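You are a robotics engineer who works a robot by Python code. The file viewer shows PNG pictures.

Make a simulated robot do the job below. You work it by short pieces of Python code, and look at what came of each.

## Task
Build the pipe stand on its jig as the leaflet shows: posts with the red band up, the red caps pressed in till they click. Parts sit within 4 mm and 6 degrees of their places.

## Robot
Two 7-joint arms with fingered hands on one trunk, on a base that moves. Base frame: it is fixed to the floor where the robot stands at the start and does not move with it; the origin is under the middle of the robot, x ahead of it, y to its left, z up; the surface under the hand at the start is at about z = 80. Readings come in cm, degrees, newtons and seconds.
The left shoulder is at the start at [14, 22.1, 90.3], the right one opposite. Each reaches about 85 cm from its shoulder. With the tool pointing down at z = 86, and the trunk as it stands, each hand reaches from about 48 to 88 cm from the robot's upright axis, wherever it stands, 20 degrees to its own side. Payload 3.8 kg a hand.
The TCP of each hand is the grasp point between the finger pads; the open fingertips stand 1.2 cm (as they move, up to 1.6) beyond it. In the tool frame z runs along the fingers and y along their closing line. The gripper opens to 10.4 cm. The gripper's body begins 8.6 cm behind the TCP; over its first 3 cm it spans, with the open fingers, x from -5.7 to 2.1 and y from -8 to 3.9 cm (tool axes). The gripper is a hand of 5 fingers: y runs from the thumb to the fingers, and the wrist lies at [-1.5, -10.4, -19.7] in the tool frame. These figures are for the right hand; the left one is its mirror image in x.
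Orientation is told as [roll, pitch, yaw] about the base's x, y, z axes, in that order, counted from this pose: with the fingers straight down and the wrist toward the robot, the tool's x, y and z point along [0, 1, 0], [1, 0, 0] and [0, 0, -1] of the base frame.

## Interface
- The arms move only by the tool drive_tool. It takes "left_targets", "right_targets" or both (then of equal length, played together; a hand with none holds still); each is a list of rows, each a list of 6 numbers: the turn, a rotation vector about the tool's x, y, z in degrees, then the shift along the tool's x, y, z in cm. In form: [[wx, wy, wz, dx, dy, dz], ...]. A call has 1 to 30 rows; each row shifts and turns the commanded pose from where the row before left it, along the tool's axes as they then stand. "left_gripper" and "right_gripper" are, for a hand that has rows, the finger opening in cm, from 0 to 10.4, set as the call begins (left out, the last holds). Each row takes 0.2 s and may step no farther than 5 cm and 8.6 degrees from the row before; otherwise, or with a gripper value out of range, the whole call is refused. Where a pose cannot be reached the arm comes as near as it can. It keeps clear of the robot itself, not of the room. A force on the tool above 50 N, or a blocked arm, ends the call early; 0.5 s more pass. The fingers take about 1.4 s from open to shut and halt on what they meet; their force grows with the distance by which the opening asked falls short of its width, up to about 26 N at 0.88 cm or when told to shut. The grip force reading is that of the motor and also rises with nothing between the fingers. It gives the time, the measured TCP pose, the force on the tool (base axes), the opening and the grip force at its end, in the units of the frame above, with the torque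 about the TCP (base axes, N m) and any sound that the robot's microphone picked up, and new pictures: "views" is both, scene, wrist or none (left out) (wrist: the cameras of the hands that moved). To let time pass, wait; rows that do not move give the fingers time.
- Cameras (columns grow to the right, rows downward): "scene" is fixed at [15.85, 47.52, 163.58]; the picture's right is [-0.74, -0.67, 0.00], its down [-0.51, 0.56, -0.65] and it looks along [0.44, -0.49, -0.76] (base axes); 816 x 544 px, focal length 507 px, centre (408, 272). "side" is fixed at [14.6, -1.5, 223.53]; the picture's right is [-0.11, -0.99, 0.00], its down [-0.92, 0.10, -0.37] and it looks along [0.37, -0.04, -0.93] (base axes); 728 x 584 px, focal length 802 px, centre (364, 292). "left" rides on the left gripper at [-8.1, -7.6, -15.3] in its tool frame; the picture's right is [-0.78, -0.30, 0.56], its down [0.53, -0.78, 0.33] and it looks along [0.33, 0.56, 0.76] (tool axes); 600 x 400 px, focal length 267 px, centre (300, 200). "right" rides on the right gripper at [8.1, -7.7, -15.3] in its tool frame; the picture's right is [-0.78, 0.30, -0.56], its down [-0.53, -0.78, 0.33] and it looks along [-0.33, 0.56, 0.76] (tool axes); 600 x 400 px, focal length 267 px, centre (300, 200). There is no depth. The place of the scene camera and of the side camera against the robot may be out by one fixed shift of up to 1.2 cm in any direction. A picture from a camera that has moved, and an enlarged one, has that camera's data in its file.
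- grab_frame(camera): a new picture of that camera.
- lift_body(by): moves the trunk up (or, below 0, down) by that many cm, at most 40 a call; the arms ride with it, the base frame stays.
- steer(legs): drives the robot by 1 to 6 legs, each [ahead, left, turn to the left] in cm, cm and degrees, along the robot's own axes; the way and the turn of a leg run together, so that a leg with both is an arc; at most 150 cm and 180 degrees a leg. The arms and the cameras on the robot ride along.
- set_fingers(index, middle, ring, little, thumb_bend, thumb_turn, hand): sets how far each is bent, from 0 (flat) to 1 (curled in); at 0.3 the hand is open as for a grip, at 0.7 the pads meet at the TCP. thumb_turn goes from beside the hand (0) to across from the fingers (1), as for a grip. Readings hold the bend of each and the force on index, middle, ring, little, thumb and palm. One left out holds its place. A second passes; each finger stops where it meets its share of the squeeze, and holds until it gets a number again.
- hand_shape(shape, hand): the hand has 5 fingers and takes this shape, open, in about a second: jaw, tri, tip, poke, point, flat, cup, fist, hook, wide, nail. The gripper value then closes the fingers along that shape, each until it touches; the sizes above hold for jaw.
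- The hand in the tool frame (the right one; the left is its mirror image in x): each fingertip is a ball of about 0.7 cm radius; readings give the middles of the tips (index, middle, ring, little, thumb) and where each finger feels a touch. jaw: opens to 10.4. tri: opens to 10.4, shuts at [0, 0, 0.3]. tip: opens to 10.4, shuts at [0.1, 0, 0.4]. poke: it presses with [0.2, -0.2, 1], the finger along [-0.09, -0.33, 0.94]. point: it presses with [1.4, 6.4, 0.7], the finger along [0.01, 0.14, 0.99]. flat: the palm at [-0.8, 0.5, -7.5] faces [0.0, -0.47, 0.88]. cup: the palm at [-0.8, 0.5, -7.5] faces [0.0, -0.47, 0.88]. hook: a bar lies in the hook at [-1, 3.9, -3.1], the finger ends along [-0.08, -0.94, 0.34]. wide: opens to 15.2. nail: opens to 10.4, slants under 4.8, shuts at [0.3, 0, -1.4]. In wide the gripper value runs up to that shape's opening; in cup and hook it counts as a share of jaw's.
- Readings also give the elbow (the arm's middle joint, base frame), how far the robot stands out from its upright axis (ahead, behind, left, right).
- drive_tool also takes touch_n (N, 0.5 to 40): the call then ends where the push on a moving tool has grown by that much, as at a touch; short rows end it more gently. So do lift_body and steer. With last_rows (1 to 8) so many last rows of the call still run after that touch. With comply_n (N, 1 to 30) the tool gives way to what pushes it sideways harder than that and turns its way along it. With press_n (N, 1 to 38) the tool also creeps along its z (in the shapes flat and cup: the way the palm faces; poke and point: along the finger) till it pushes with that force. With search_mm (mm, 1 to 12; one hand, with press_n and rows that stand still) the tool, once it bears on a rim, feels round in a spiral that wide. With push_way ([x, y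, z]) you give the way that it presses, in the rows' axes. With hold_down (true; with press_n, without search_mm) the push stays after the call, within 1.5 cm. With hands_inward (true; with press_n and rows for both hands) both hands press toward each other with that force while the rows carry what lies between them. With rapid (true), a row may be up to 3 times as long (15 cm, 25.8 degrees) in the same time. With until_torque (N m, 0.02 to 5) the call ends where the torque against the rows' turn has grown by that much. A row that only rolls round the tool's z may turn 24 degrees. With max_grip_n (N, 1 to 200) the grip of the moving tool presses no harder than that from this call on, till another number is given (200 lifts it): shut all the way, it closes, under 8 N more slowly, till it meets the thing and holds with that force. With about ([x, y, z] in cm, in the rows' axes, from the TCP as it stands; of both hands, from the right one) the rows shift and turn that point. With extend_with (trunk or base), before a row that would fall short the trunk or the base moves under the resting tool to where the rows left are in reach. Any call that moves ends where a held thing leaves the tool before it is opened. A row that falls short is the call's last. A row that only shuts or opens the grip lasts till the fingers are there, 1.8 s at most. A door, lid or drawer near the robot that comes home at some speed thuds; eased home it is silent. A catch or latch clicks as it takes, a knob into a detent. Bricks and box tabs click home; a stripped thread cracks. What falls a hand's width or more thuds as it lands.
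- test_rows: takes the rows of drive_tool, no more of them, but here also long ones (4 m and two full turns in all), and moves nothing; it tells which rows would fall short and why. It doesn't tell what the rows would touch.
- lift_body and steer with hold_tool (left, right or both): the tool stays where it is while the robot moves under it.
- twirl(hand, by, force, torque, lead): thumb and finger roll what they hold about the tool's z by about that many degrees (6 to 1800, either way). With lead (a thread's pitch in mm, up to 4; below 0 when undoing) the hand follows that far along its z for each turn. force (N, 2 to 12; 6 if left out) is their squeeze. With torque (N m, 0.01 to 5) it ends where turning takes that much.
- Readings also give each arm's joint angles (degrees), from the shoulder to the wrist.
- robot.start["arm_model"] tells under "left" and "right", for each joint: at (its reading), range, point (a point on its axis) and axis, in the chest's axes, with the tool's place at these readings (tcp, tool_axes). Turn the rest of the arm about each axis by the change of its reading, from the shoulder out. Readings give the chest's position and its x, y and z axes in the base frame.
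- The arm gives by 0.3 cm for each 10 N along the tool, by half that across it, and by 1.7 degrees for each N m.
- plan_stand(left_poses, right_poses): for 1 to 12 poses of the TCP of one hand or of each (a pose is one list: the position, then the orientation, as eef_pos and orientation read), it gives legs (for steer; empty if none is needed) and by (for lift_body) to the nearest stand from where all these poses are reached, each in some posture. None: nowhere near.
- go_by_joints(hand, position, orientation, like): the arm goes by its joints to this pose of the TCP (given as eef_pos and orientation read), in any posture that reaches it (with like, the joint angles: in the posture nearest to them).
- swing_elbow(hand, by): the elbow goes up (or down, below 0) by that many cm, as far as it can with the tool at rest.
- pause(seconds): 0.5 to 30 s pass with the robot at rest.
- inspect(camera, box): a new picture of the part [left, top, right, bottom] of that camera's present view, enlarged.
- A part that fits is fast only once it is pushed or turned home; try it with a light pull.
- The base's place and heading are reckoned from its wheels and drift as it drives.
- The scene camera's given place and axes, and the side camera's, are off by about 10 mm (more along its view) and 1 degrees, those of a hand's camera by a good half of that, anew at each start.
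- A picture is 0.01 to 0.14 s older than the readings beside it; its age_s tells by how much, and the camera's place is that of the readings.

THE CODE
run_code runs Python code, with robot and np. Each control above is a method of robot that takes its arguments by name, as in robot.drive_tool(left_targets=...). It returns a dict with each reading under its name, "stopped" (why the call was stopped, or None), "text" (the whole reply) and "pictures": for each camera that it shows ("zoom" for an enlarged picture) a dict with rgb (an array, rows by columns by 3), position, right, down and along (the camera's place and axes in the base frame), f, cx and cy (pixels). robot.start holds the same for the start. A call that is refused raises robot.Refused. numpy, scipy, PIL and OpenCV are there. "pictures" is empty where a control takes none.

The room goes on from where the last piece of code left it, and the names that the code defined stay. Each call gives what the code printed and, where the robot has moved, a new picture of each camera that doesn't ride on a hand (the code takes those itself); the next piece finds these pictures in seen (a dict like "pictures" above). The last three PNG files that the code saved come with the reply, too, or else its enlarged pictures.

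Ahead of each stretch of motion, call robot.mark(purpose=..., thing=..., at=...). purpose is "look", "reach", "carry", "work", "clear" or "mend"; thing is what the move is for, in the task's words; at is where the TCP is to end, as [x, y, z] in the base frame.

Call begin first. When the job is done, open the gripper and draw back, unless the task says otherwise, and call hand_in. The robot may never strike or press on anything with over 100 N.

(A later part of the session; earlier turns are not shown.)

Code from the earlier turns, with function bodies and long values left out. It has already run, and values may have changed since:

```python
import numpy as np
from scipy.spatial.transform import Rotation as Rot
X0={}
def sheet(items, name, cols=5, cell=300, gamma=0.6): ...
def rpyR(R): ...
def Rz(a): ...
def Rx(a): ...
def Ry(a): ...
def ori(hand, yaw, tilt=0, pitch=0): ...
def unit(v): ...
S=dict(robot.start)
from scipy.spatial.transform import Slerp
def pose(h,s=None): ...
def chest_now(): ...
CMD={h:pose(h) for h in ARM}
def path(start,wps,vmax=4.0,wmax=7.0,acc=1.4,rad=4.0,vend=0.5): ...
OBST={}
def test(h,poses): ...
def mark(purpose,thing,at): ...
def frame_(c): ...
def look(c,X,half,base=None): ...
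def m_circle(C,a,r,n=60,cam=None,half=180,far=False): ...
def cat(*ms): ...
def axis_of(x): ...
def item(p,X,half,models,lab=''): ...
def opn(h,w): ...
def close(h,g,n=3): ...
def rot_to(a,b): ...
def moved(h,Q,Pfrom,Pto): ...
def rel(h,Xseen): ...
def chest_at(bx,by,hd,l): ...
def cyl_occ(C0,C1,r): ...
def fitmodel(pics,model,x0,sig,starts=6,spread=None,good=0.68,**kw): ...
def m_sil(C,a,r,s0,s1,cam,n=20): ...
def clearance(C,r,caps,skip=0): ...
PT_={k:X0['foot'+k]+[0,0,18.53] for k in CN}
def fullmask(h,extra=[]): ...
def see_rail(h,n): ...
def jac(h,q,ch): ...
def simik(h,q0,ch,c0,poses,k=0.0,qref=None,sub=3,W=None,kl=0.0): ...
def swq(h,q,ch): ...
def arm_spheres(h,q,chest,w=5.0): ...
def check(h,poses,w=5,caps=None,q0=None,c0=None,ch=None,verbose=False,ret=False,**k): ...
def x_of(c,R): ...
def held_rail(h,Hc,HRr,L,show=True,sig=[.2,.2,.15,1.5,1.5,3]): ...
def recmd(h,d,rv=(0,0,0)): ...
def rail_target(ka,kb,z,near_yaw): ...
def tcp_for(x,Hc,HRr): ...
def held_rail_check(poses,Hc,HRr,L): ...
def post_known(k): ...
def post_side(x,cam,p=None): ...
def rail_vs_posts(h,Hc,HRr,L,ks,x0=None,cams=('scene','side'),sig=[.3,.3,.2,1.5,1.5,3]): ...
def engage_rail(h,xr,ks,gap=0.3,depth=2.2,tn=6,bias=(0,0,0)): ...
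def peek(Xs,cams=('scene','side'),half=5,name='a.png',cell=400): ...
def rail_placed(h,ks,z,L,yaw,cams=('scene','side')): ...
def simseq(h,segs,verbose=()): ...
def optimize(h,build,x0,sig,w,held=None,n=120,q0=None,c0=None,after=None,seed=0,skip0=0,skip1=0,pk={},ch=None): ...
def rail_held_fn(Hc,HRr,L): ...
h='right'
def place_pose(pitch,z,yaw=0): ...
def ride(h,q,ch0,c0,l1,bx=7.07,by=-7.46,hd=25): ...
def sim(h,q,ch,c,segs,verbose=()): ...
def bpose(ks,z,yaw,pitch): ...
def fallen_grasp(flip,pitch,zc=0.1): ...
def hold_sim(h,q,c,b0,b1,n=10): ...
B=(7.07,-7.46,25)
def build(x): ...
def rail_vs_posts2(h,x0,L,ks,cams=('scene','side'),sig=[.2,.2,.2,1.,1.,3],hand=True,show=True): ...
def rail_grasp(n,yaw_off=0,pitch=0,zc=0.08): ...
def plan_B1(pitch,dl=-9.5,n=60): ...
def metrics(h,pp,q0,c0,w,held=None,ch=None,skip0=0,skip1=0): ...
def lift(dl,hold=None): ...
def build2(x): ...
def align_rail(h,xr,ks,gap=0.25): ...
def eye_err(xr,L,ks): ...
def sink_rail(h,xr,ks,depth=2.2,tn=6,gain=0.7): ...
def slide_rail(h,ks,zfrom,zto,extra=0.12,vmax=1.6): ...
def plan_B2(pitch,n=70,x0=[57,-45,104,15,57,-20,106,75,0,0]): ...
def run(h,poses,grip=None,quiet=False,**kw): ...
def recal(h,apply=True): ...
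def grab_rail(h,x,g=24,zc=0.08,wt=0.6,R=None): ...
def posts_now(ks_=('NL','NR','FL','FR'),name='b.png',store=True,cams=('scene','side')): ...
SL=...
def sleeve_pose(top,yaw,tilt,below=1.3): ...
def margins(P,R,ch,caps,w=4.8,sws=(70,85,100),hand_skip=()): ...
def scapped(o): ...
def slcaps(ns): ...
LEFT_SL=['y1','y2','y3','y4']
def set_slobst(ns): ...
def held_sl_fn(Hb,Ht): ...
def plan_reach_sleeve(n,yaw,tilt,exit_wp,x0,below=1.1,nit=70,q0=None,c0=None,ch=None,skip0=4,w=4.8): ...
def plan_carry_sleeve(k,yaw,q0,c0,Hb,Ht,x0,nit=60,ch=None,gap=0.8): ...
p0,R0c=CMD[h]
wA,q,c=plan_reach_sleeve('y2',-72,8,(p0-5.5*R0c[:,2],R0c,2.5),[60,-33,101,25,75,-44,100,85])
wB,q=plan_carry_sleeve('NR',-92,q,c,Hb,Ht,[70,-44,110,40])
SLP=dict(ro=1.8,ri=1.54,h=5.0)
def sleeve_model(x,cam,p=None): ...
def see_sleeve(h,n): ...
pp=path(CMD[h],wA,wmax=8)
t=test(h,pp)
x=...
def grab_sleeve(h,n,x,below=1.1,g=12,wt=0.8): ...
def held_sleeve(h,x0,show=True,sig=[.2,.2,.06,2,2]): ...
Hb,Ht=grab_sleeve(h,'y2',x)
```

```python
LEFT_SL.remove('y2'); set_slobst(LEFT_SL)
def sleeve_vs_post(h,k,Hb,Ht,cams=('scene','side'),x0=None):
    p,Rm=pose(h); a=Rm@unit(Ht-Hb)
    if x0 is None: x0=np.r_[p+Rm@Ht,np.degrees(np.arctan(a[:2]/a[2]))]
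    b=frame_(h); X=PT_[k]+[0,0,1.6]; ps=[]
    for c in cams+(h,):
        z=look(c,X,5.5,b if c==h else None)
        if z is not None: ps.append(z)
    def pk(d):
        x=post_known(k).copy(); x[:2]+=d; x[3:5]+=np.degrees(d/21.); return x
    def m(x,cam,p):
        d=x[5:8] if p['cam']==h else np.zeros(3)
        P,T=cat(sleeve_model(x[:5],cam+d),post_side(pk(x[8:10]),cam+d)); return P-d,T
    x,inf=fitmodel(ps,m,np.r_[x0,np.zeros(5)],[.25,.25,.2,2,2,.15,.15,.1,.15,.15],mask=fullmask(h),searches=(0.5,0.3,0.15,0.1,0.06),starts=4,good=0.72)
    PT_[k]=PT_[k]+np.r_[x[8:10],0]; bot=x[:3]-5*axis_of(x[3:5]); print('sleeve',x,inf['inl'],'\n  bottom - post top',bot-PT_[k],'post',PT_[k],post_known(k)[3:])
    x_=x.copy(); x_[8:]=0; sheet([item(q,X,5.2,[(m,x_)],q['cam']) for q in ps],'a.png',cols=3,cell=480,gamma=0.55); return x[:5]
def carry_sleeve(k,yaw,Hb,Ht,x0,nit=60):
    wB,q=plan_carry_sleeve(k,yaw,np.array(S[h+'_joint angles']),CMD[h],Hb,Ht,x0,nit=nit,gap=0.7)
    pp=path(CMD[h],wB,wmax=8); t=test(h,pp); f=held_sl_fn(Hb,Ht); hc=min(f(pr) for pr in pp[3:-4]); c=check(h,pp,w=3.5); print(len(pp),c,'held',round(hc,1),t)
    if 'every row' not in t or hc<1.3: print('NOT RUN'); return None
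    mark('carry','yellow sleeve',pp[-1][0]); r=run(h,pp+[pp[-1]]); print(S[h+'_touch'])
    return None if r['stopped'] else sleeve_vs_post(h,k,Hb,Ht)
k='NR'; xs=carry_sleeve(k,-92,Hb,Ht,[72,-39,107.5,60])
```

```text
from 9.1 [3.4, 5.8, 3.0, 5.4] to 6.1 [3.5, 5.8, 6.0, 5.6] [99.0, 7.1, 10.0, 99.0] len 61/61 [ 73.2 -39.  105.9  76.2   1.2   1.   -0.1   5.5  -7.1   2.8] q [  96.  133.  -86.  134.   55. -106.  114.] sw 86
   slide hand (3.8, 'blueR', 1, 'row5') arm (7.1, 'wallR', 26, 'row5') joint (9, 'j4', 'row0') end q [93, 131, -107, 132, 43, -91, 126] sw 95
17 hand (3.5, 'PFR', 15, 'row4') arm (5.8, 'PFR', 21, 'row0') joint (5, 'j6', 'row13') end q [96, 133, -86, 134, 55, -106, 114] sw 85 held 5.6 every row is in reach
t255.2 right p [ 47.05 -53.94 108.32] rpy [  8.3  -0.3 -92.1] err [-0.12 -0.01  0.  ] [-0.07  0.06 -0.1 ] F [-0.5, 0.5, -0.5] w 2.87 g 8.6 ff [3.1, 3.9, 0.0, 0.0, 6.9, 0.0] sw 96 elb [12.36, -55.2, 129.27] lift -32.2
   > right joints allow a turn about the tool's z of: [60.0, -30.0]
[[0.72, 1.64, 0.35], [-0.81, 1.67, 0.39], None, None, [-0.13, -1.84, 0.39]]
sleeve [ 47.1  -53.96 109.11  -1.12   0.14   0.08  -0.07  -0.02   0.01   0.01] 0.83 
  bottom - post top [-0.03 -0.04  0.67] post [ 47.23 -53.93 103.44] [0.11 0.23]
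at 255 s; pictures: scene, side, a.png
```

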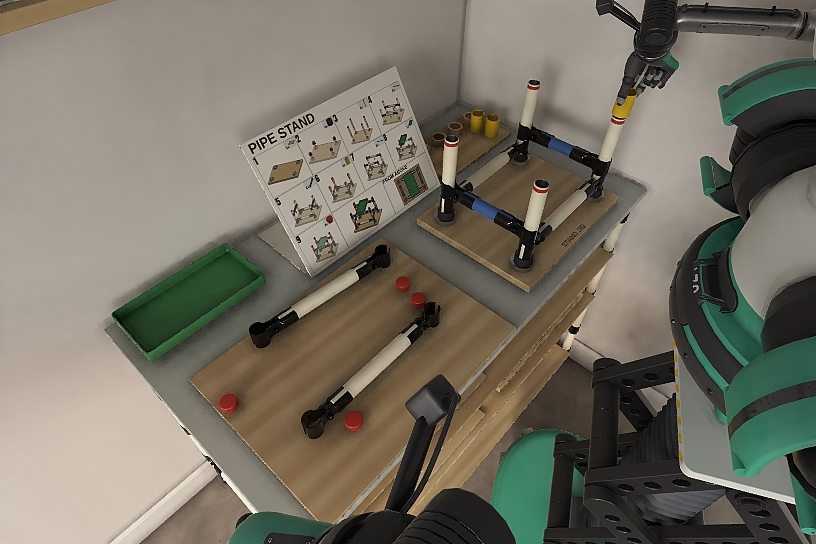

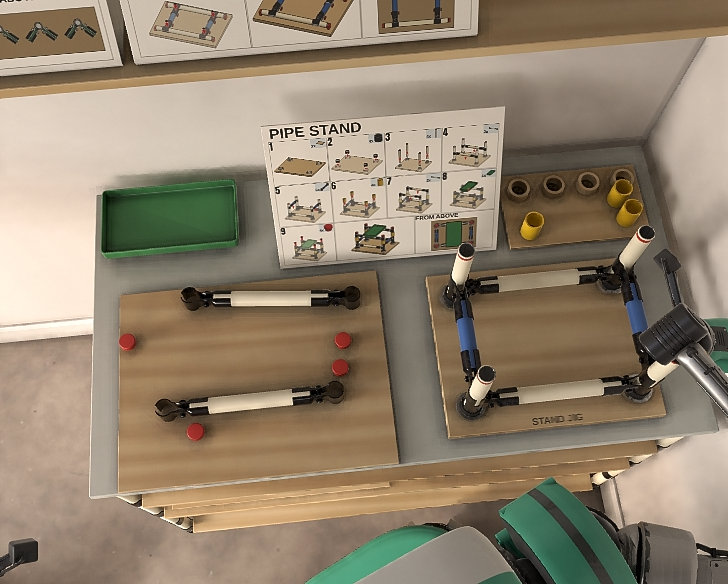

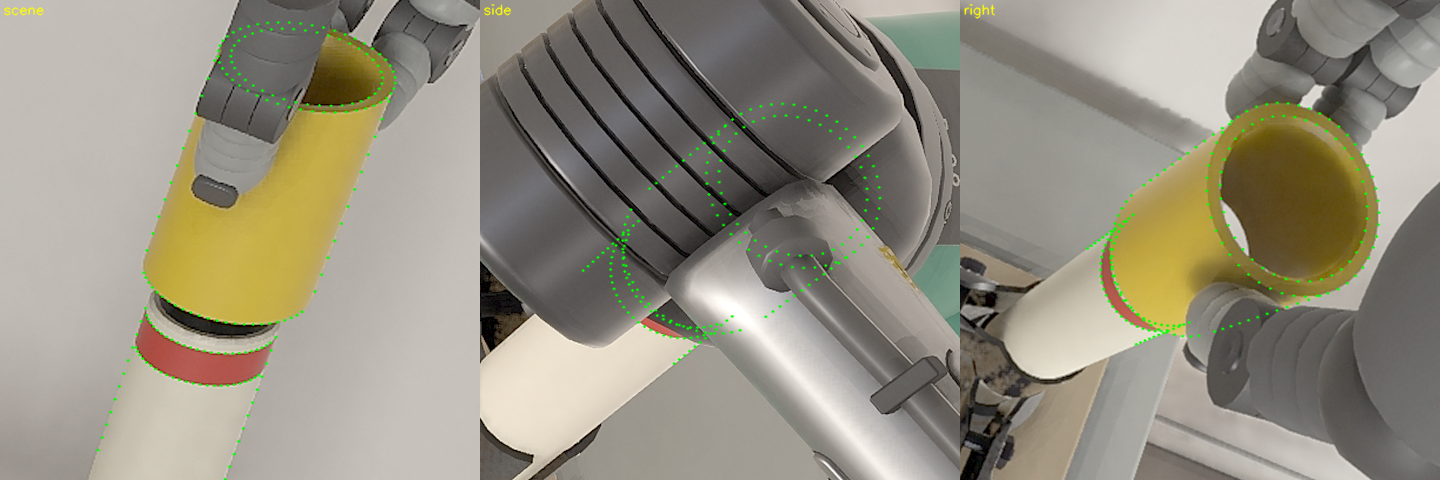

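```python
def sleeve_down(h,k,xs,tn=4,zb=92.9,extra=0.05):
    a=axis_of(xs[3:5]); ap=axis_of(post_known(k)[3:]); bot=xs[:3]-5*a; Q=rot_to(a,ap)
    p1,R1=moved(h,Q,bot,PT_[k]+0.25*ap); p0,R0_=CMD[h]; sl=Slerp([0,1],Rot.from_matrix(np.array([R0_,R1])))
    D=PT_[k][2]+0.25-zb+extra
    pp=[(p0+(p1-p0)*np.array([0.75,0.75,0.45]),sl([0.75]).as_matrix()[0]),(p1,R1)]+[(p1-ap*d,R1) for d in np.r_[0.3,0.65,np.linspace(1.1,D-0.3,19),D]]
    t=test(h,pp); print(t)
    if 'every row' not in t: return None
    mark('carry','yellow sleeve',pp[-1][0]); z0=pose(h)[0][2]; r=run(h,pp,touch_n=tn); print('sleeve bottom by the hand at',round(bot[2]+pose(h)[0][2]-z0,2),S[h+'_touch']); return r
def sleeve_placed(h,k,cams=('scene','side'),hand=True,name='a.png'):
    F=X0['foot'+k]; f=(97.9-84.9)/18.5; x0=np.r_[(F+(PT_[k]-F)*f)[:2],97.9]; X=x0-[0,0,2.5]; b=frame_(h) if hand else None
    ps=[z for z in (look(c,X,5.5,b if c==h else None) for c in cams+((h,) if hand else ())) if z is not None]
    occ=cyl_occ(x0+[0,0,0.3],PT_[k],1.4)
    def m(x,cam,p=None):
        C=x[:3]; a=np.array([0,0,1.]); return cat(m_circle(C,a,1.8,40,cam,110),m_sil(C,a,1.8,-4.8,-0.3,cam,12),m_circle(C-5*a,a,1.8,24,cam,70))
    x,inf=fitmodel([p for p in ps if p['cam']!=h],m,x0,[.15,.15,.3],mask=fullmask(h,occ),starts=4,good=0.6,searches=(0.5,0.3,0.15,0.06)); print(k,'sleeve top',x,'off',x-x0,inf['inl'],inf['n'])
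    sheet([item(q,X,5.2,[(m,x)],q['cam']) for q in ps],name,cols=3,cell=400,gamma=0.55); return x
r=sleeve_down(h,k,xs); xk=sleeve_placed(h,k)
```

```text
every row is in reach
t260.7 right p [ 47.17 -53.98  97.08] rpy [  7.1  -0.3 -92.1] err [-0.1  -0.05  0.02] [ 0.07  0.03 -0.1 ] F [0.2, -0.4, 1.1] w 2.98 g 8.7 ff [3.5, 4.2, 0.1, 0.0, 7.0, 0.1] sw 106 elb [15.54, -55.58, 129.07] lift -32.2
   > right joints allow a turn about the tool's z of: [60.0, -360.0]
sleeve bottom by the hand at 92.87 [[0.7, 1.56, 0.39], [-0.68, 1.61, 0.36], None, None, [-0.15, -1.86, 0.3]]
NR sleeve top [ 47.22 -53.95  97.89] off [ 0.    0.   -0.01] 0.8 61
at 261 s; pictures: scene, side, a.png
```

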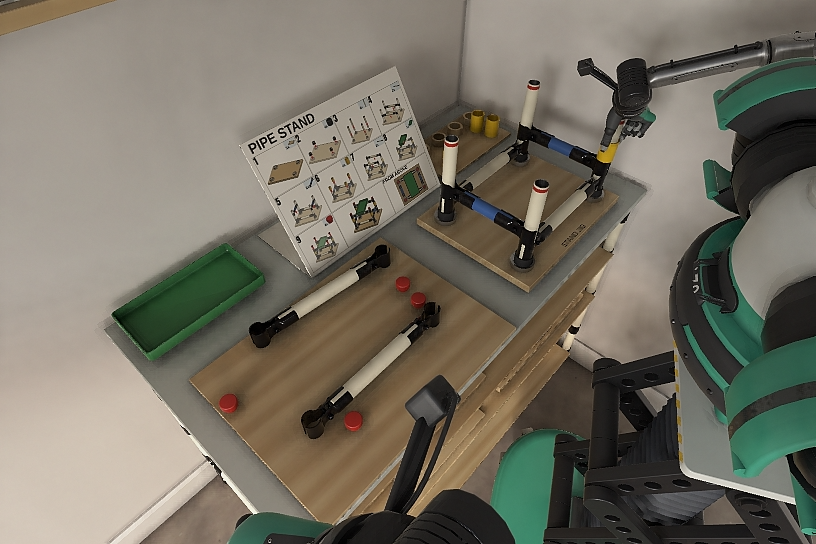

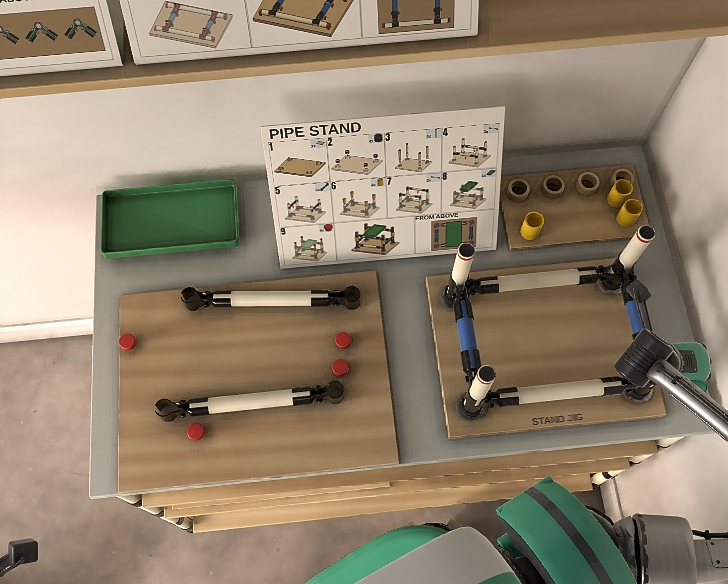

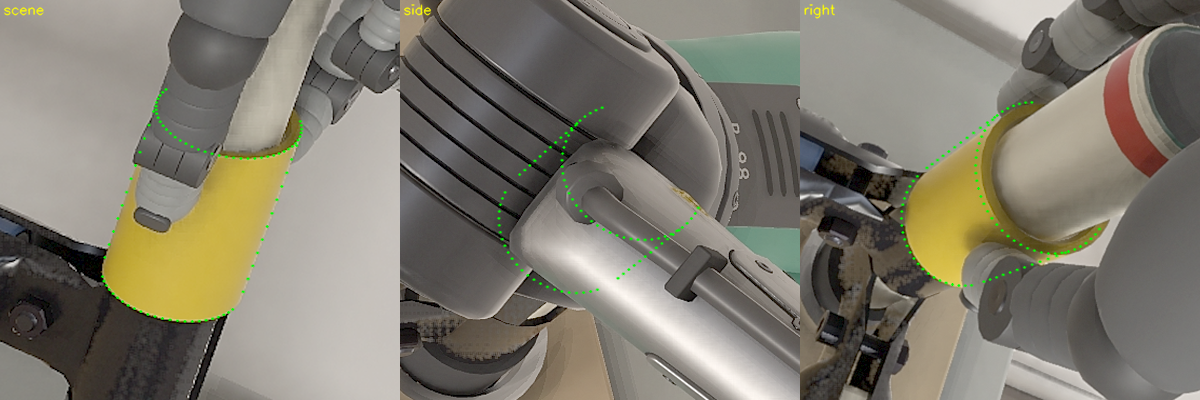

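```python
def add_sleeve_obst(k): OBST['S'+k]=(np.r_[PT_[k][:2],84.],np.r_[PT_[k][:2],96.8],1.9)
def reach_sleeve(n,yaw,tilt,x0,up=10.5,nit=70,dry=False,nxt=None,rad=2.5):
    p0,R0c=CMD[h]
    wA,q,c=plan_reach_sleeve(n,yaw,tilt,(p0+[0,0,up],R0c,rad),x0,skip0=5,nit=nit)
    if nxt:
        Ht=c[1].T@(SL[n]-c[0]); Hb=c[1].T@(SL[n]-[0,0,5]-c[0]); plan_carry_sleeve(nxt[0],nxt[1],q,c,Hb,Ht,nxt[2],nit=25)
    pp=path(CMD[h],wA,wmax=8); t=test(h,pp); print(len(pp),check(h,pp,w=4.8),t)
    print(np.array([np.r_[p,rpyR(R_)] for p,R_ in pp[:8]]).round(1))
    return pp,t
def do_reach(pp,n,what='yellow sleeve'):
    mark('clear',what,CMD[h][0]); opn(h,4.8); print(S['right_touch'])
    mark('reach','yellow sleeve',pp[-1][0]); r=run(h,pp)
    return None if r['stopped'] else see_sleeve(h,n)
pp,t=reach_sleeve('y1',-55,25,[58,-47,107,30,75,-41,97,85],nxt=('NL',55,[68,-36,108,45]))
```

```text
from 6.2 [3.7, 6.8, 10.0, 99.0] to 6.1 [3.6, 6.8, 10.0, 99.0] [99.0, 6.3, 49.0, 99.0] len 61/62 [ 55.  -48.9 104.7  17.1  73.7 -40.1  94.8  77.2  -0.7  -2.3   0.3  -5.9] q [ 69.  76. -92.  75.  42. -44. 118.] sw 106
   in 3 hand (3.8, 'leaflet', 4, 'row2') arm (6.3, 'railF', 21, 'row2') joint (49, 'j7', 'row2') end q [65, 71, -94, 69, 39, -40, 123] sw 109
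from 8.0 [6.1, 6.9, 16.0, 3.7] to 7.8 [3.5, 6.9, 16.0, 2.5] [99.0, 6.9, 16.0, 99.0] len 78/80 [ 63.4 -28.6 106.7  55.1   0.9  -0.2   0.6   0.   -9.    7.3] q [ 89. 116. -86. 128. 127. -61. -18.] sw 91
   slide hand (3.3, 'blueL', 1, 'row5') arm (6.9, 'wallR', 27, 'row1') joint (15, 'j4', 'row0') end q [84, 111, -103, 124, 123, -46, -31] sw 101
16 hand (0.6, 'PNR', 4, 'row1') arm (6.8, 'wallR', 27, 'row5') joint (10, 'j4', 'row2') end q [69, 76, -92, 75, 42, -44, 118] sw 106 every row is in reach
[[ 47.3 -53.9  98.2   7.1  -0.4 -92. ]
 [ 47.3 -53.9 100.7   7.1  -0.4 -92. ]
 [ 47.3 -53.9 104.2   7.1  -0.4 -92. ]
 [ 48.6 -53.  107.    7.7  -0.2 -90.9]
 [ 51.7 -51.1 105.9   9.    0.1 -88.4]
 [ 54.7 -49.2 104.7  10.2   0.4 -85.6]
 [ 57.8 -47.6 103.2  11.1   0.7 -82.4]
 [ 60.9 -46.1 101.6  11.8   1.1 -78.8]]
at 261 s; pictures: scene, side
```

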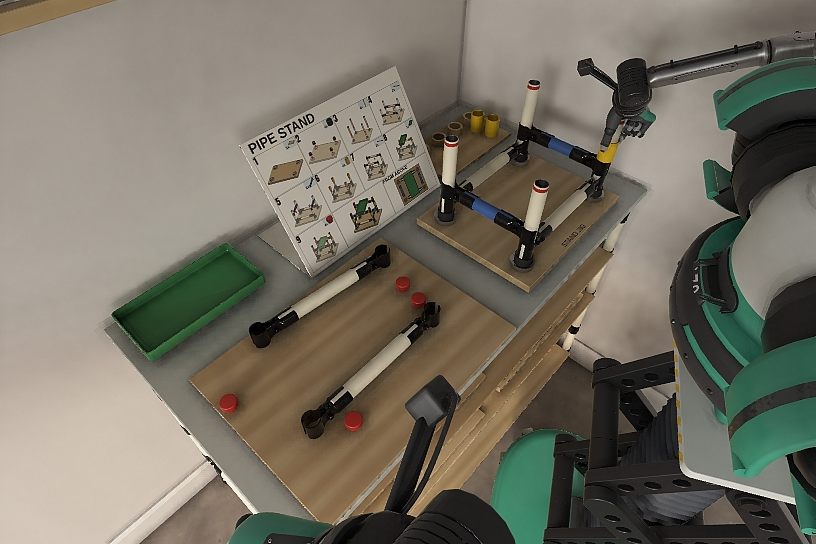

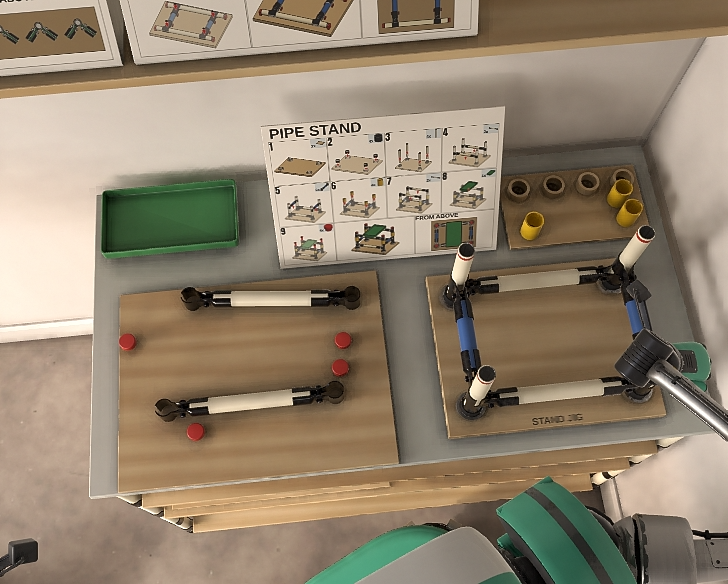

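```python
x=do_reach(pp,'y1'); add_sleeve_obst('NR')
if x is not None and np.linalg.norm(x-SL['y1'])<0.4:
    Hb,Ht=grab_sleeve(h,'y1',x,below=1.4)
```

```text
t262.4 right p [ 47.19 -53.98  97.04] rpy [  7.1  -0.2 -92.1] err [-0.08 -0.05 -0.02] [ 0.17  0.03 -0.1 ] F [-0.5, -0.6, -0.6] w 4.83 g 0.1 ff [0.1, 0.0, 0.1, 0.1, 0.0, 0.0] sw 106 elb [15.54, -55.58, 129.07] lift -32.2
   > right joints allow a turn about the tool's z of: [60.0, -360.0]
[[0.7, 1.56, 0.39], [-0.68, 1.61, 0.36], None, None, [-0.15, -1.86, 0.3]]
t266.2 right p [ 80.6  -41.48  89.32] rpy [ 25.    0.1 -55.1] err [-0.26 -0.21  0.08] [ 0.08  0.06 -0.1 ] F [0.1, -0.1, 0.6] w 4.85 g 0.0 ff [0.0, 0.0, 0.0, 0.0, 0.1, 0.1] sw 106 elb [38.6, -47.91, 120.98] lift -32.2
   > right joints allow a turn about the tool's z of: [70.0, -50.0]
y1 [ 80.97 -41.25  85.82] [-0.06  0.    0.02] 0.95 101
t267.5 right p [ 80.87 -41.05  84.59] rpy [ 24.9   0.1 -55.2] err [-0.19  0.12 -0.12] [ 0.02  0.14 -0.2 ] F [-1.7, -0.4, 0.2] w 4.85 g 0.1 ff [0.0, 0.0, 0.1, 0.0, 0.0, 0.1] sw 109 elb [39.88, -46.17, 118.61] lift -32.2
   > right joints allow a turn about the tool's z of: [60.0, -40.0]
t270.1 right p [ 80.87 -41.05  84.62] rpy [ 24.9   0.  -55.2] err [-0.19  0.12 -0.09] [-0.06  0.08 -0.2 ] F [-1.2, -0.6, 0.0] w 2.73 g 12.1 ff [4.8, 5.6, 0.1, 0.1, 10.8, 0.0] sw 109 elb [39.88, -46.17, 118.61] lift -32.2
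   > right joints allow a turn about the tool's z of: [60.0, -40.0]
[[0.71, 1.39, 0.38], [-0.94, 1.61, 0.41], None, None, [0.01, -1.87, 0.36]]
held [ 80.78 -41.31  85.82   0.18  -0.24] 0.93 108 Ht [ 0.3   0.16 -1.18] Hb [-1.8   0.13  3.35]
at 270 s; pictures: scene, side, a.png
```

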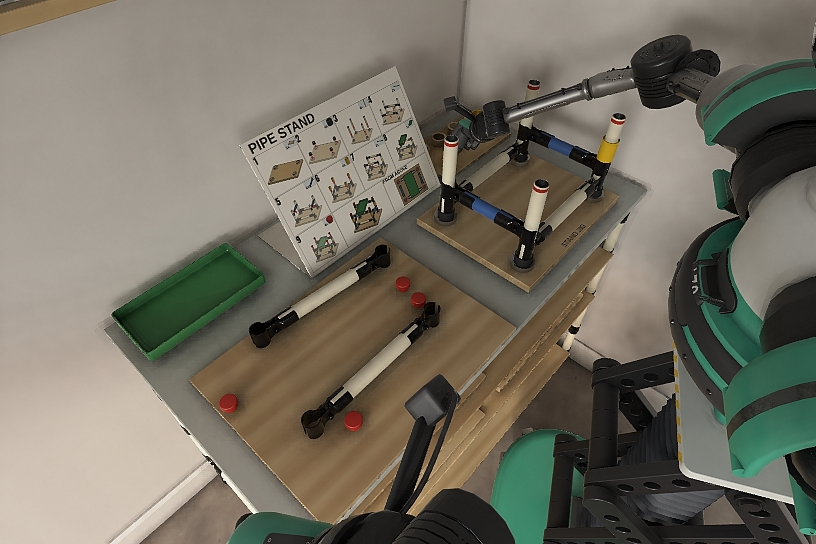

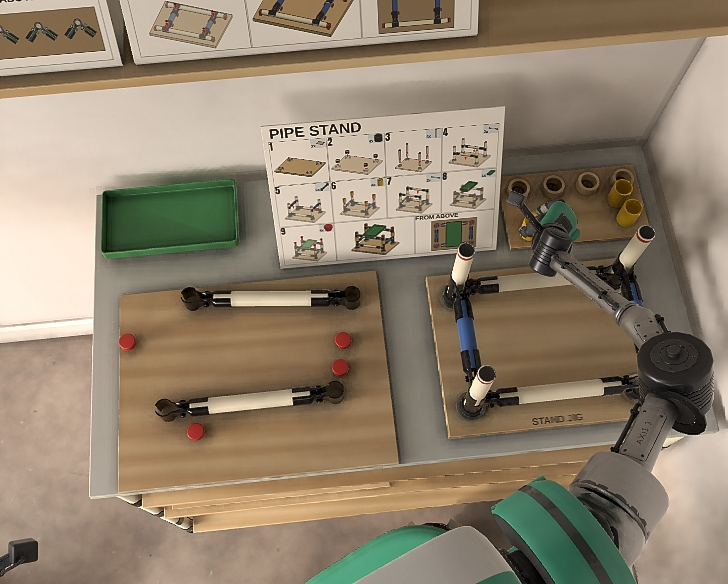

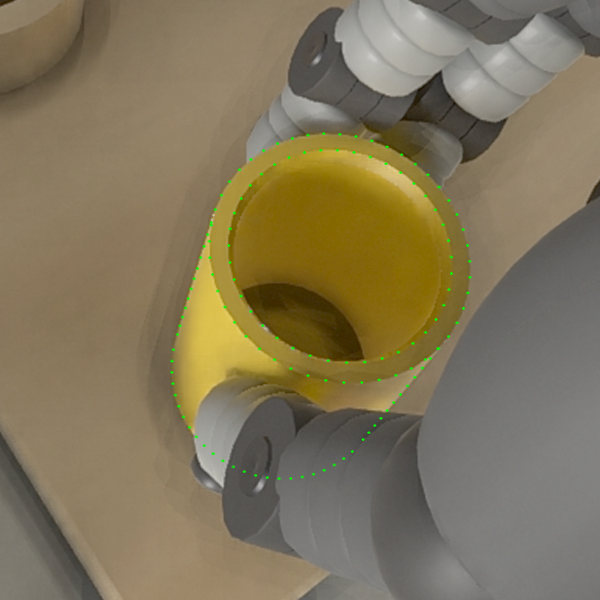

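```python
LEFT_SL.remove('y1'); set_slobst(LEFT_SL)
k='NL'; xs=carry_sleeve(k,55,Hb,Ht,[63.4,-31,107,55])
```

```text
from 7.9 [5.0, 6.9, 15.0, 3.0] to 7.7 [5.1, 6.9, 15.0, 3.3] [99.0, 6.9, 15.0, 99.0] len 77/79 [ 57.8 -30.  105.4  66.8   2.4  -0.6   0.5  12.2  -1.8   0.6] q [ 87. 116. -85. 129. 127. -59. -19.] sw 93
   slide hand (2.8, 'blueL', 1, 'row5') arm (6.9, 'wallR', 27, 'row0') joint (14, 'j4', 'row0') end q [81, 111, -102, 125, 124, -44, -32] sw 102
17 hand (2.9, 'PNL', 1, 'row16') arm (6.9, 'wallR', 27, 'row10') joint (14, 'j4', 'row16') end q [87, 116, -85, 129, 127, -59, -19] sw 92 held 3.3 every row is in reach
t274.1 right p [ 46.8  -24.01 107.86] rpy [25.  -0.3 54.8] err [-0.15 -0.1  -0.06] [ 0.06  0.07 -0.2 ] F [-0.3, -1.1, -0.3] w 2.79 g 12.0 ff [5.9, 5.8, 0.0, 0.0, 11.9, 0.0] sw 93 elb [20.77, -55.9, 126.16] lift -32.2
   > right joints allow a turn about the tool's z of: [110.0, -170.0]
[[0.7, 1.39, 0.27], [-0.91, 1.63, 0.34], None, None, [-0.05, -1.76, 0.28]]
sleeve [ 46.99 -24.05 109.08   1.78  -1.18   0.03   0.03   0.01   0.04  -0.02] 0.83 
  bottom - post top [-0.42 -0.    0.66] post [ 47.26 -23.94 103.42] [-0.13  0.05]
at 274 s; pictures: scene, side, a.png
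```

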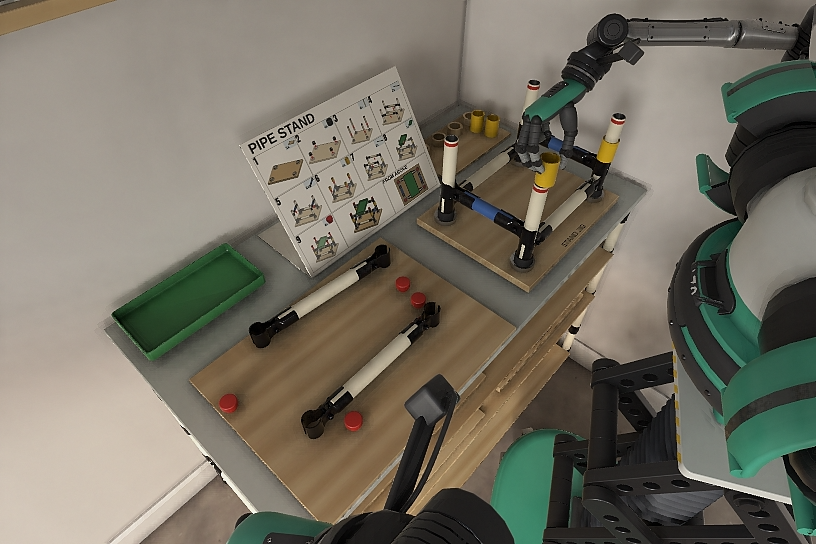

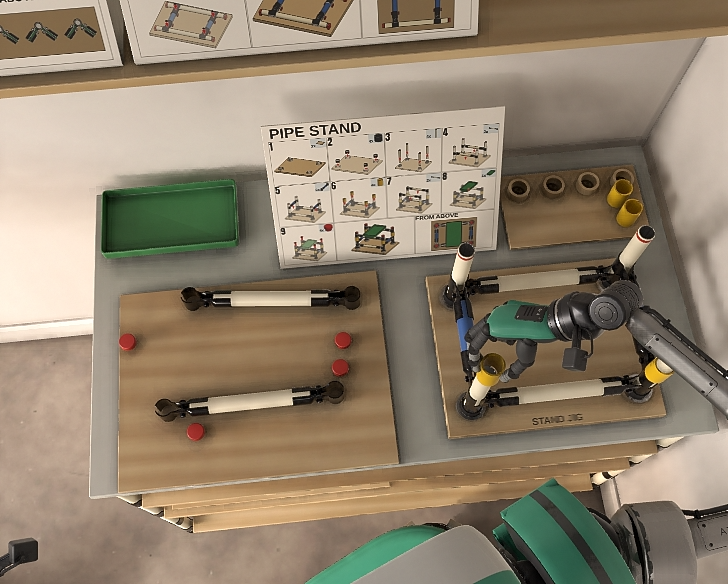

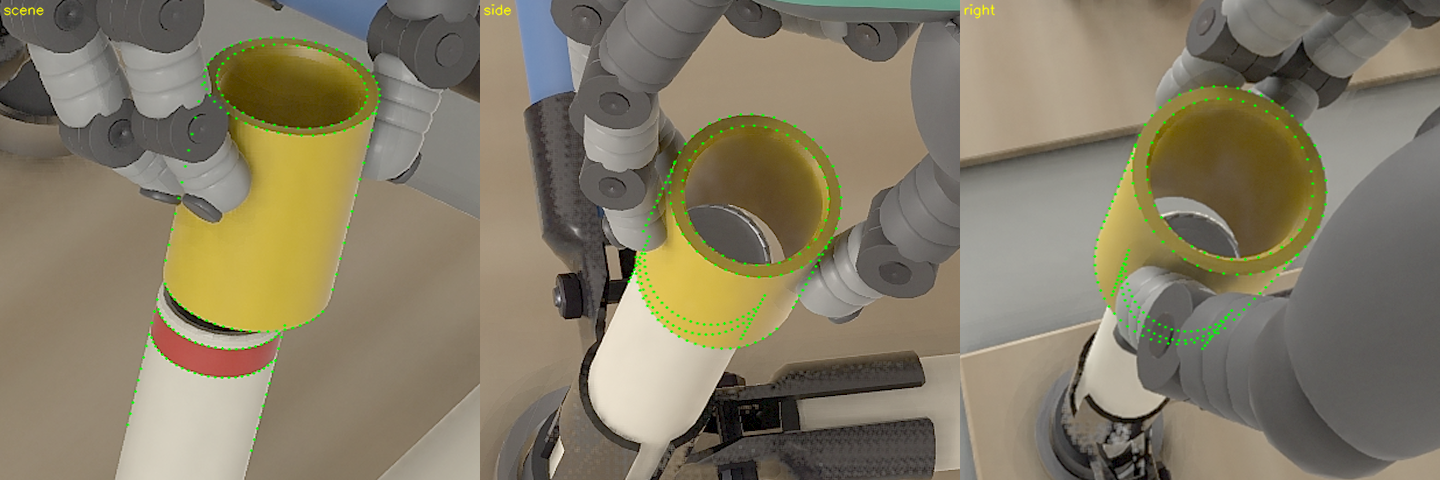

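```python
r=sleeve_down(h,k,xs)
if r and not r['stopped']: xk=sleeve_placed(h,k)
else: peek([PT_[k]],cams=('scene','side'))
```

```text
every row is in reach
t279.4 right p [ 47.   -23.9   96.73] rpy [22.9 -0.4 54.9] err [-0.27 -0.06  0.04] [ 0.16  0.2  -0.11] F [0.4, 0.5, 0.6] w 2.79 g 11.9 ff [6.0, 5.8, 0.0, 0.0, 11.8, 0.0] sw 102 elb [23.19, -55.71, 125.91] lift -32.2
   > right joints allow a turn about the tool's z of: [160.0, -170.0]
sleeve bottom by the hand at 92.95 [[0.77, 1.37, 0.29], [-0.89, 1.59, 0.37], None, None, [-0.03, -1.79, 0.28]]
NL sleeve top [ 47.26 -23.92  97.91] off [-0.01  0.03  0.01] 0.75 126
at 279 s; pictures: scene, side, a.png
```

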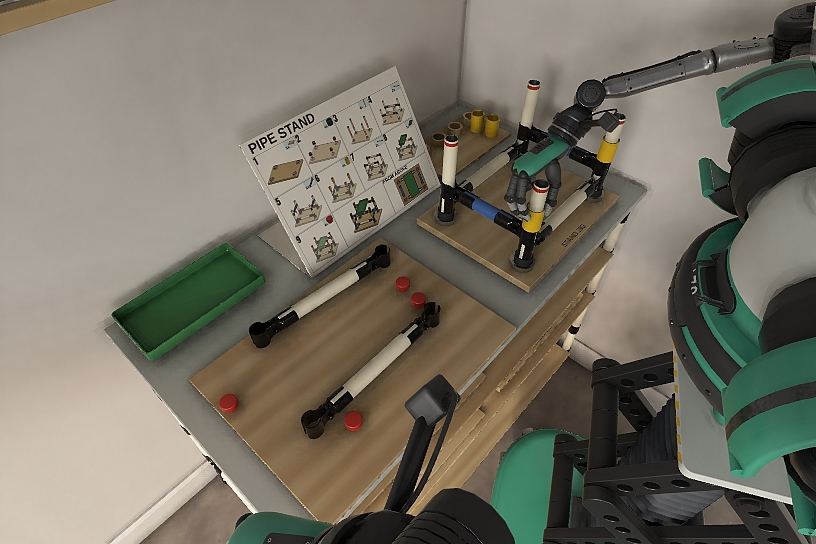

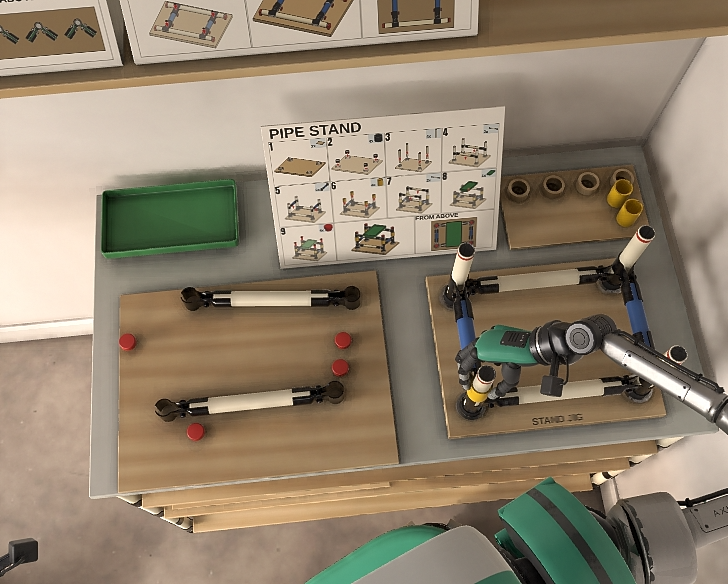

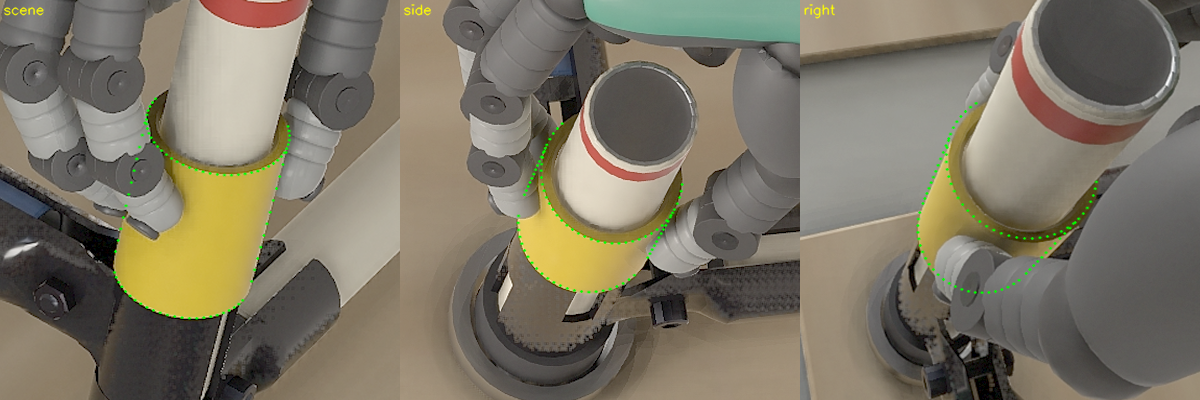

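```python
recal(h); add_sleeve_obst('NL')
def lift_now(): return 29+(-S['trunk travel left (down, up)'][0]-31.0)
print(lift_now(),chest_now()[1],chest_at(7.07,-7.46,25,lift_now())[1])
set_slobst(['y4'])
for l in (20,22,24):
    ch=chest_at(7.07,-7.46,25,l)
    for n,obs in (('y3',['y4']),('y4',[])):
        set_slobst(obs); rows=[]
        for tilt in (25,30,35,40,45):
            for yaw in range(-135,-94,5):
                o=margins(*sleeve_pose(SL[n],yaw,tilt,1.5),ch,OBST,sws=(100,))
                if o: rows.append((round(min(o[0][1],o[0][2]*2+1.5,(o[0][3]-10)/4,o[0][0]/3),1),tilt,yaw,np.round(o[0][:4],1).tolist()))
        print(l,n,sorted(rows,reverse=True)[:3])
```

```text
recal 10 [-0.1  -0.    0.02  0.11 -0.01 -0.06]
30.200000000000003 [  5.7   -8.34 125.04] [  5.78  -8.06 125.46]
20 y3 [(np.float64(3.3), 30, -115, [33.3, 3.3, 0.9, 41.0]), (np.float64(3.3), 25, -115, [28.1, 3.6, 0.9, 30.1]), (np.float64(3.1), 35, -115, [25.7, 3.1, 0.9, 48.2])]
20 y4 [(np.float64(5.8), 45, -115, [18.1, 5.8, 5.1, 34.2]), (np.float64(4.7), 45, -110, [18.9, 4.7, 4.8, 41.7]), (np.float64(4.7), 40, -110, [27.2, 4.7, 4.8, 35.5])]
22 y3 [(np.float64(3.3), 30, -115, [32.1, 3.7, 0.9, 34.1]), (np.float64(3.1), 35, -115, [25.8, 3.1, 0.9, 42.5]), (np.float64(3.0), 25, -110, [29.1, 3.0, 1.2, 31.1])]
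22 y4 [(np.float64(4.9), 45, -110, [19.2, 4.9, 4.8, 33.8]), (np.float64(3.9), 40, -105, [29.1, 3.9, 4.6, 34.5]), (np.float64(3.8), 40, -110, [23.1, 5.3, 4.8, 25.1])]
24 y3 [(np.float64(3.2), 30, -115, [20.8, 3.7, 0.9, 22.8]), (np.float64(3.1), 35, -115, [26.4, 3.1, 0.9, 34.9]), (np.float64(2.8), 45, -120, [10.0, 3.5, 0.6, 39.2])]
24 y4 [(np.float64(3.7), 45, -105, [20.8, 3.7, 4.1, 31.5]), (np.float64(3.0), 40, -105, [20.2, 4.4, 4.6, 22.2]), (np.float64(2.9), 40, -100, [29.4, 2.9, 4.1, 31.4])]
at 279 s; pictures: none, as the robot has not moved
```

```python
set_slobst(['y4']); p0,R0c=CMD[h]; xt_=R0c[:,0]*[1,1,0]; xt_=unit(xt_)
P,R=sleeve_pose(SL['y3'],-114,30,1.5); hov=P+[0,0,4.4]
M=np.array([75.5,-47.5,95.5]); RM=ori('right',-108,29,0)
def build(x): return [(p0-5.5*xt_+[0,0,2.5],R0c,2.5),(np.array(x[:3]),ori('right',x[3],x[4],x[5]),8),(M,RM)]
wA,qa=optimize(h,build,[62,-37,101,-20,25,0],[2,2,2,10,4,4],4.8,n=50,skip0=4,pk=dict(wmax=8))
qb,chb=hold_sim(h,qa,(M,RM),B+(30.2,),B+(22,)); print(qb.round(),swq(h,qb,chb))
q,c=sim(h,qb,chb,(M,RM),[('B',[(hov+[-1,1.5,2],R,2),(hov,R)],4.8),('in',[(P,R)],4.8)])
Ht=c[1].T@(SL['y3']-c[0]); Hb=c[1].T@(SL['y3']-[0,0,5]-c[0]); plan_carry_sleeve('FR',-100,q,c,Hb,Ht,[78,-55,108,50],nit=30,ch=chb)
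pp=path(CMD[h],wA,wmax=8); t=test(h,pp); print(len(pp),check(h,pp,w=4.8),t); print(np.array([np.r_[p,rpyR(R_)] for p,R_ in pp]).round(1))
```

```text
from 16.3 [2.2, 6.4, 17.0, 99.0] to 10.8 [2.3, 6.1, 17.0, 99.0] None len 82/79 [ 72.5 -34.1  97.4 -66.7  23.4   1.8] q [ 77.  74. -92.  78.  46. -88. 155.] sw 100
[ 87.  82. -85.  88.  45. -97. 148.] 93.02423449132529
   B 7 hand (-0.4, 'PFR', 17, 'row2') arm (3.5, 'PFR', 21, 'row5') joint (19, 'j6', 'row0') end q [81, 68, -88, 43, 47, -74, 137] sw 99
   in 3 hand (0.9, 'y4', 4, 'row2') arm (3.5, 'PFR', 34, 'row2') joint (33, 'j7', 'row1') end q [76, 63, -88, 36, 50, -68, 139] sw 103
from 12.7 [1.5, 3.5, 11.0, 4.1] to 4.9 [2.9, 3.6, 13.0, 4.4] [99.0, 8.6, 14.0, 99.0] len 44/39 [ 83.1 -57.  110.2  85.9   1.   -1.   -0.4 -12.7   2.8   3.8] q [ 104.  104.  -83.  106.   45. -102.  126.] sw 81
   slide hand (3.0, 'blueR', 1, 'row5') arm (8.6, 'PNR', 30, 'row5') joint (14, 'j6', 'row0') end q [98, 106, -96, 107, 42, -89, 140] sw 92
25 hand (0.3, 'SNL', 0, 'row0') arm (6.1, 'PFL', 25, 'row21') joint (16, 'j7', 'row24') end q [78, 74, -92, 78, 46, -88, 155] sw 100 every row is in reach
[[  48.1  -24.5   97.2   22.7   -0.5   55. ]
 [  50.   -25.8   98.3   22.7   -0.5   54.9]
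 [  52.5  -27.3   99.1   22.7   -0.5   50.1]
 [  53.8  -27.7   99.    22.6   -0.7   42.4]
 [  55.1  -28.2   98.9   22.6   -0.8   34.8]
 [  56.5  -28.6   98.8   22.6   -0.9   27.1]
 [  57.8  -29.1   98.7   22.6   -1.    19.4]
 [  59.1  -29.5   98.5   22.6   -1.1   11.7]
 [  60.4  -30.    98.4   22.6   -1.2    4. ]
 [  61.7  -30.4   98.3   22.7   -1.4   -3.7]
 [  63.   -30.8   98.2   22.7   -1.5  -11.4]
 [  64.3  -31.3   98.1   22.8   -1.5  -19.1]
 [  65.7  -31.7   98.    22.9   -1.6  -26.8]
 [  67.   -32.2   97.8   23.    -1.7  -34.5]
 [  68.3  -32.6   97.7   23.1   -1.8  -42.2]
 [  69.6  -33.1   97.6   23.2   -1.8  -49.9]
 [  70.8  -33.7   97.5   23.4   -1.8  -57.6]
 [  71.9  -34.9   97.3   23.8   -1.9  -65.3]
 [  72.8  -36.5   97.    24.5   -1.8  -73. ]
 [  73.5  -38.6   96.7   25.5   -1.7  -80.6]
 [  74.1  -41.1   96.4   26.5   -1.4  -88.3]
 [  74.6  -43.5   96.    27.5   -1.   -95.9]
 [  75.1  -45.5   95.8   28.3   -0.5 -102. ]
 [  75.4  -46.8   95.6   28.8   -0.2 -106. ]
 [  75.5  -47.5   95.5   29.     0.  -108. ]]
at 279 s; pictures: scene, side
```

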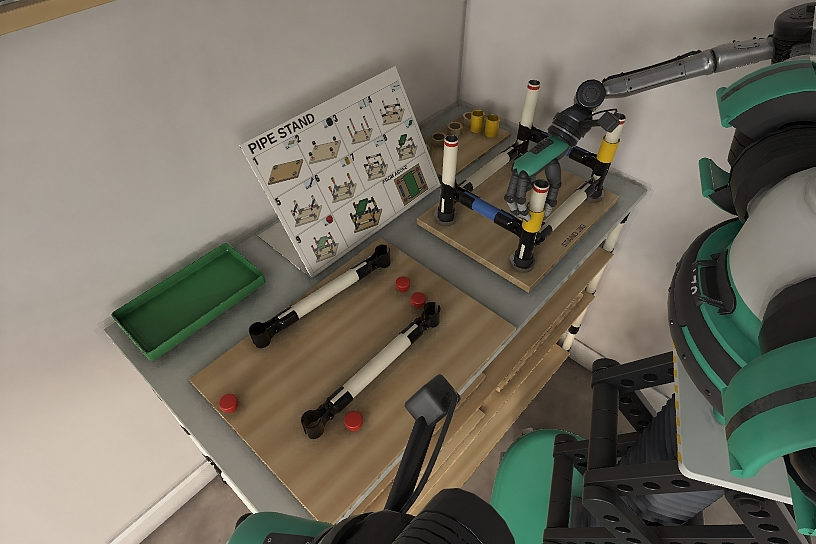

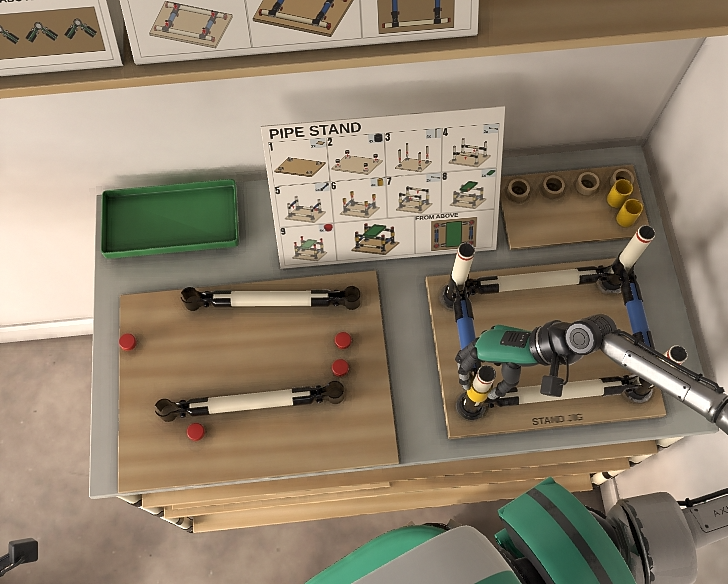

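```python
M=np.array([79.5,-44.5,94.5]); RM=ori('right',-98,29,0)
wA,qa=optimize(h,build,[63,-38,100,-25,25,0],[2,2,2,10,4,4],4.8,n=50,skip0=4,pk=dict(wmax=8))
qb,chb=hold_sim(h,qa,(M,RM),B+(30.2,),B+(22,)); print(qb.round(),swq(h,qb,chb))
def buildB(x): return [(np.array(x[:3]),ori('right',x[3],x[4],x[5]),5),(hov,R)]
wB_,qq=optimize(h,buildB,[83,-55,91,-112,28,0],[1,1.5,1,4,3,3],4.8,n=50,q0=qb,c0=(M,RM),ch=chb,skip1=0)
ppB=path((M,RM),wB_)
for pr,q in zip(ppB+[(P,R)],simik(h,qb,chb,(M,RM),ppB+[(P,R)])):
    C,rr=arm_spheres(h,q,chb,4.8); cp={k_:v for k_,v in OBST.items() if k_!='y4'}; print(pr[0].round(1),clearance(C[:21],rr[:21],cp,skip=21),clearance(C[21:],rr[21:],cp))
pp=path(CMD[h],wA,wmax=8); t=test(h,pp); print(len(pp),check(h,pp,w=4.8),t)
```

```text
from 7.8 [4.1, 4.6, 20.0, 99.0] to 7.7 [4.4, 4.6, 20.0, 99.0] None len 77/78 [ 65.5 -35.5  96.7   2.6  26.8   0.6] q [ 76.  69. -90.  72.  43. -81. 148.] sw 99
[ 85.  77. -85.  83.  43. -90. 142.] 92.80175936143903
from 4.2 [2.6, 3.5, 26.0, 99.0] to 3.8 [2.6, 3.5, 26.0, 99.0] None len 23/22 [  83.2  -56.4   89.3 -114.8   22.1    1.1] q [ 80.  67. -86.  43.  47. -74. 137.] sw 99
[ 79.8 -45.6  94. ] (np.float64(5.16764001477827), 'PFR', 15) (np.float64(4.933761730541693), 'PFL', 4)
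[ 80.6 -47.9  93. ] (np.float64(4.229842231591929), 'PFR', 15) (np.float64(6.1245780066559075), 'PNR', 6)
[ 81.6 -51.2  91.6] (np.float64(3.733307197730251), 'PFR', 17) (np.float64(6.39512492479178), 'PNR', 6)
[ 82.7 -54.6  90.1] (np.float64(4.131112355320484), 'PFR', 17) (np.float64(8.256167961568709), 'PNR', 6)
[ 82.7 -57.6  89.3] (np.float64(4.1898641539225085), 'PFR', 17) (np.float64(6.835388686699567), 'PFR', 0)
[ 81.9 -59.5  89.1] (np.float64(3.056515973285238), 'PFR', 19) (np.float64(4.604039256527058), 'PFR', 0)
[ 81.6 -60.4  89. ] (np.float64(2.56747155109077), 'PFR', 19) (np.float64(3.509396090099567), 'PFR', 0)
[ 81.6 -60.4  84.6] (np.float64(2.567173505128616), 'PFR', 19) (np.float64(3.4582105925333715), 'PFR', 13)
23 hand (0.3, 'SNL', 0, 'row0') arm (4.6, 'PFL', 25, 'row22') joint (19, 'j4', 'row0') end q [76, 69, -91, 72, 43, -81, 148] sw 99 every row is in reach
at 279 s; pictures: scene, side
```

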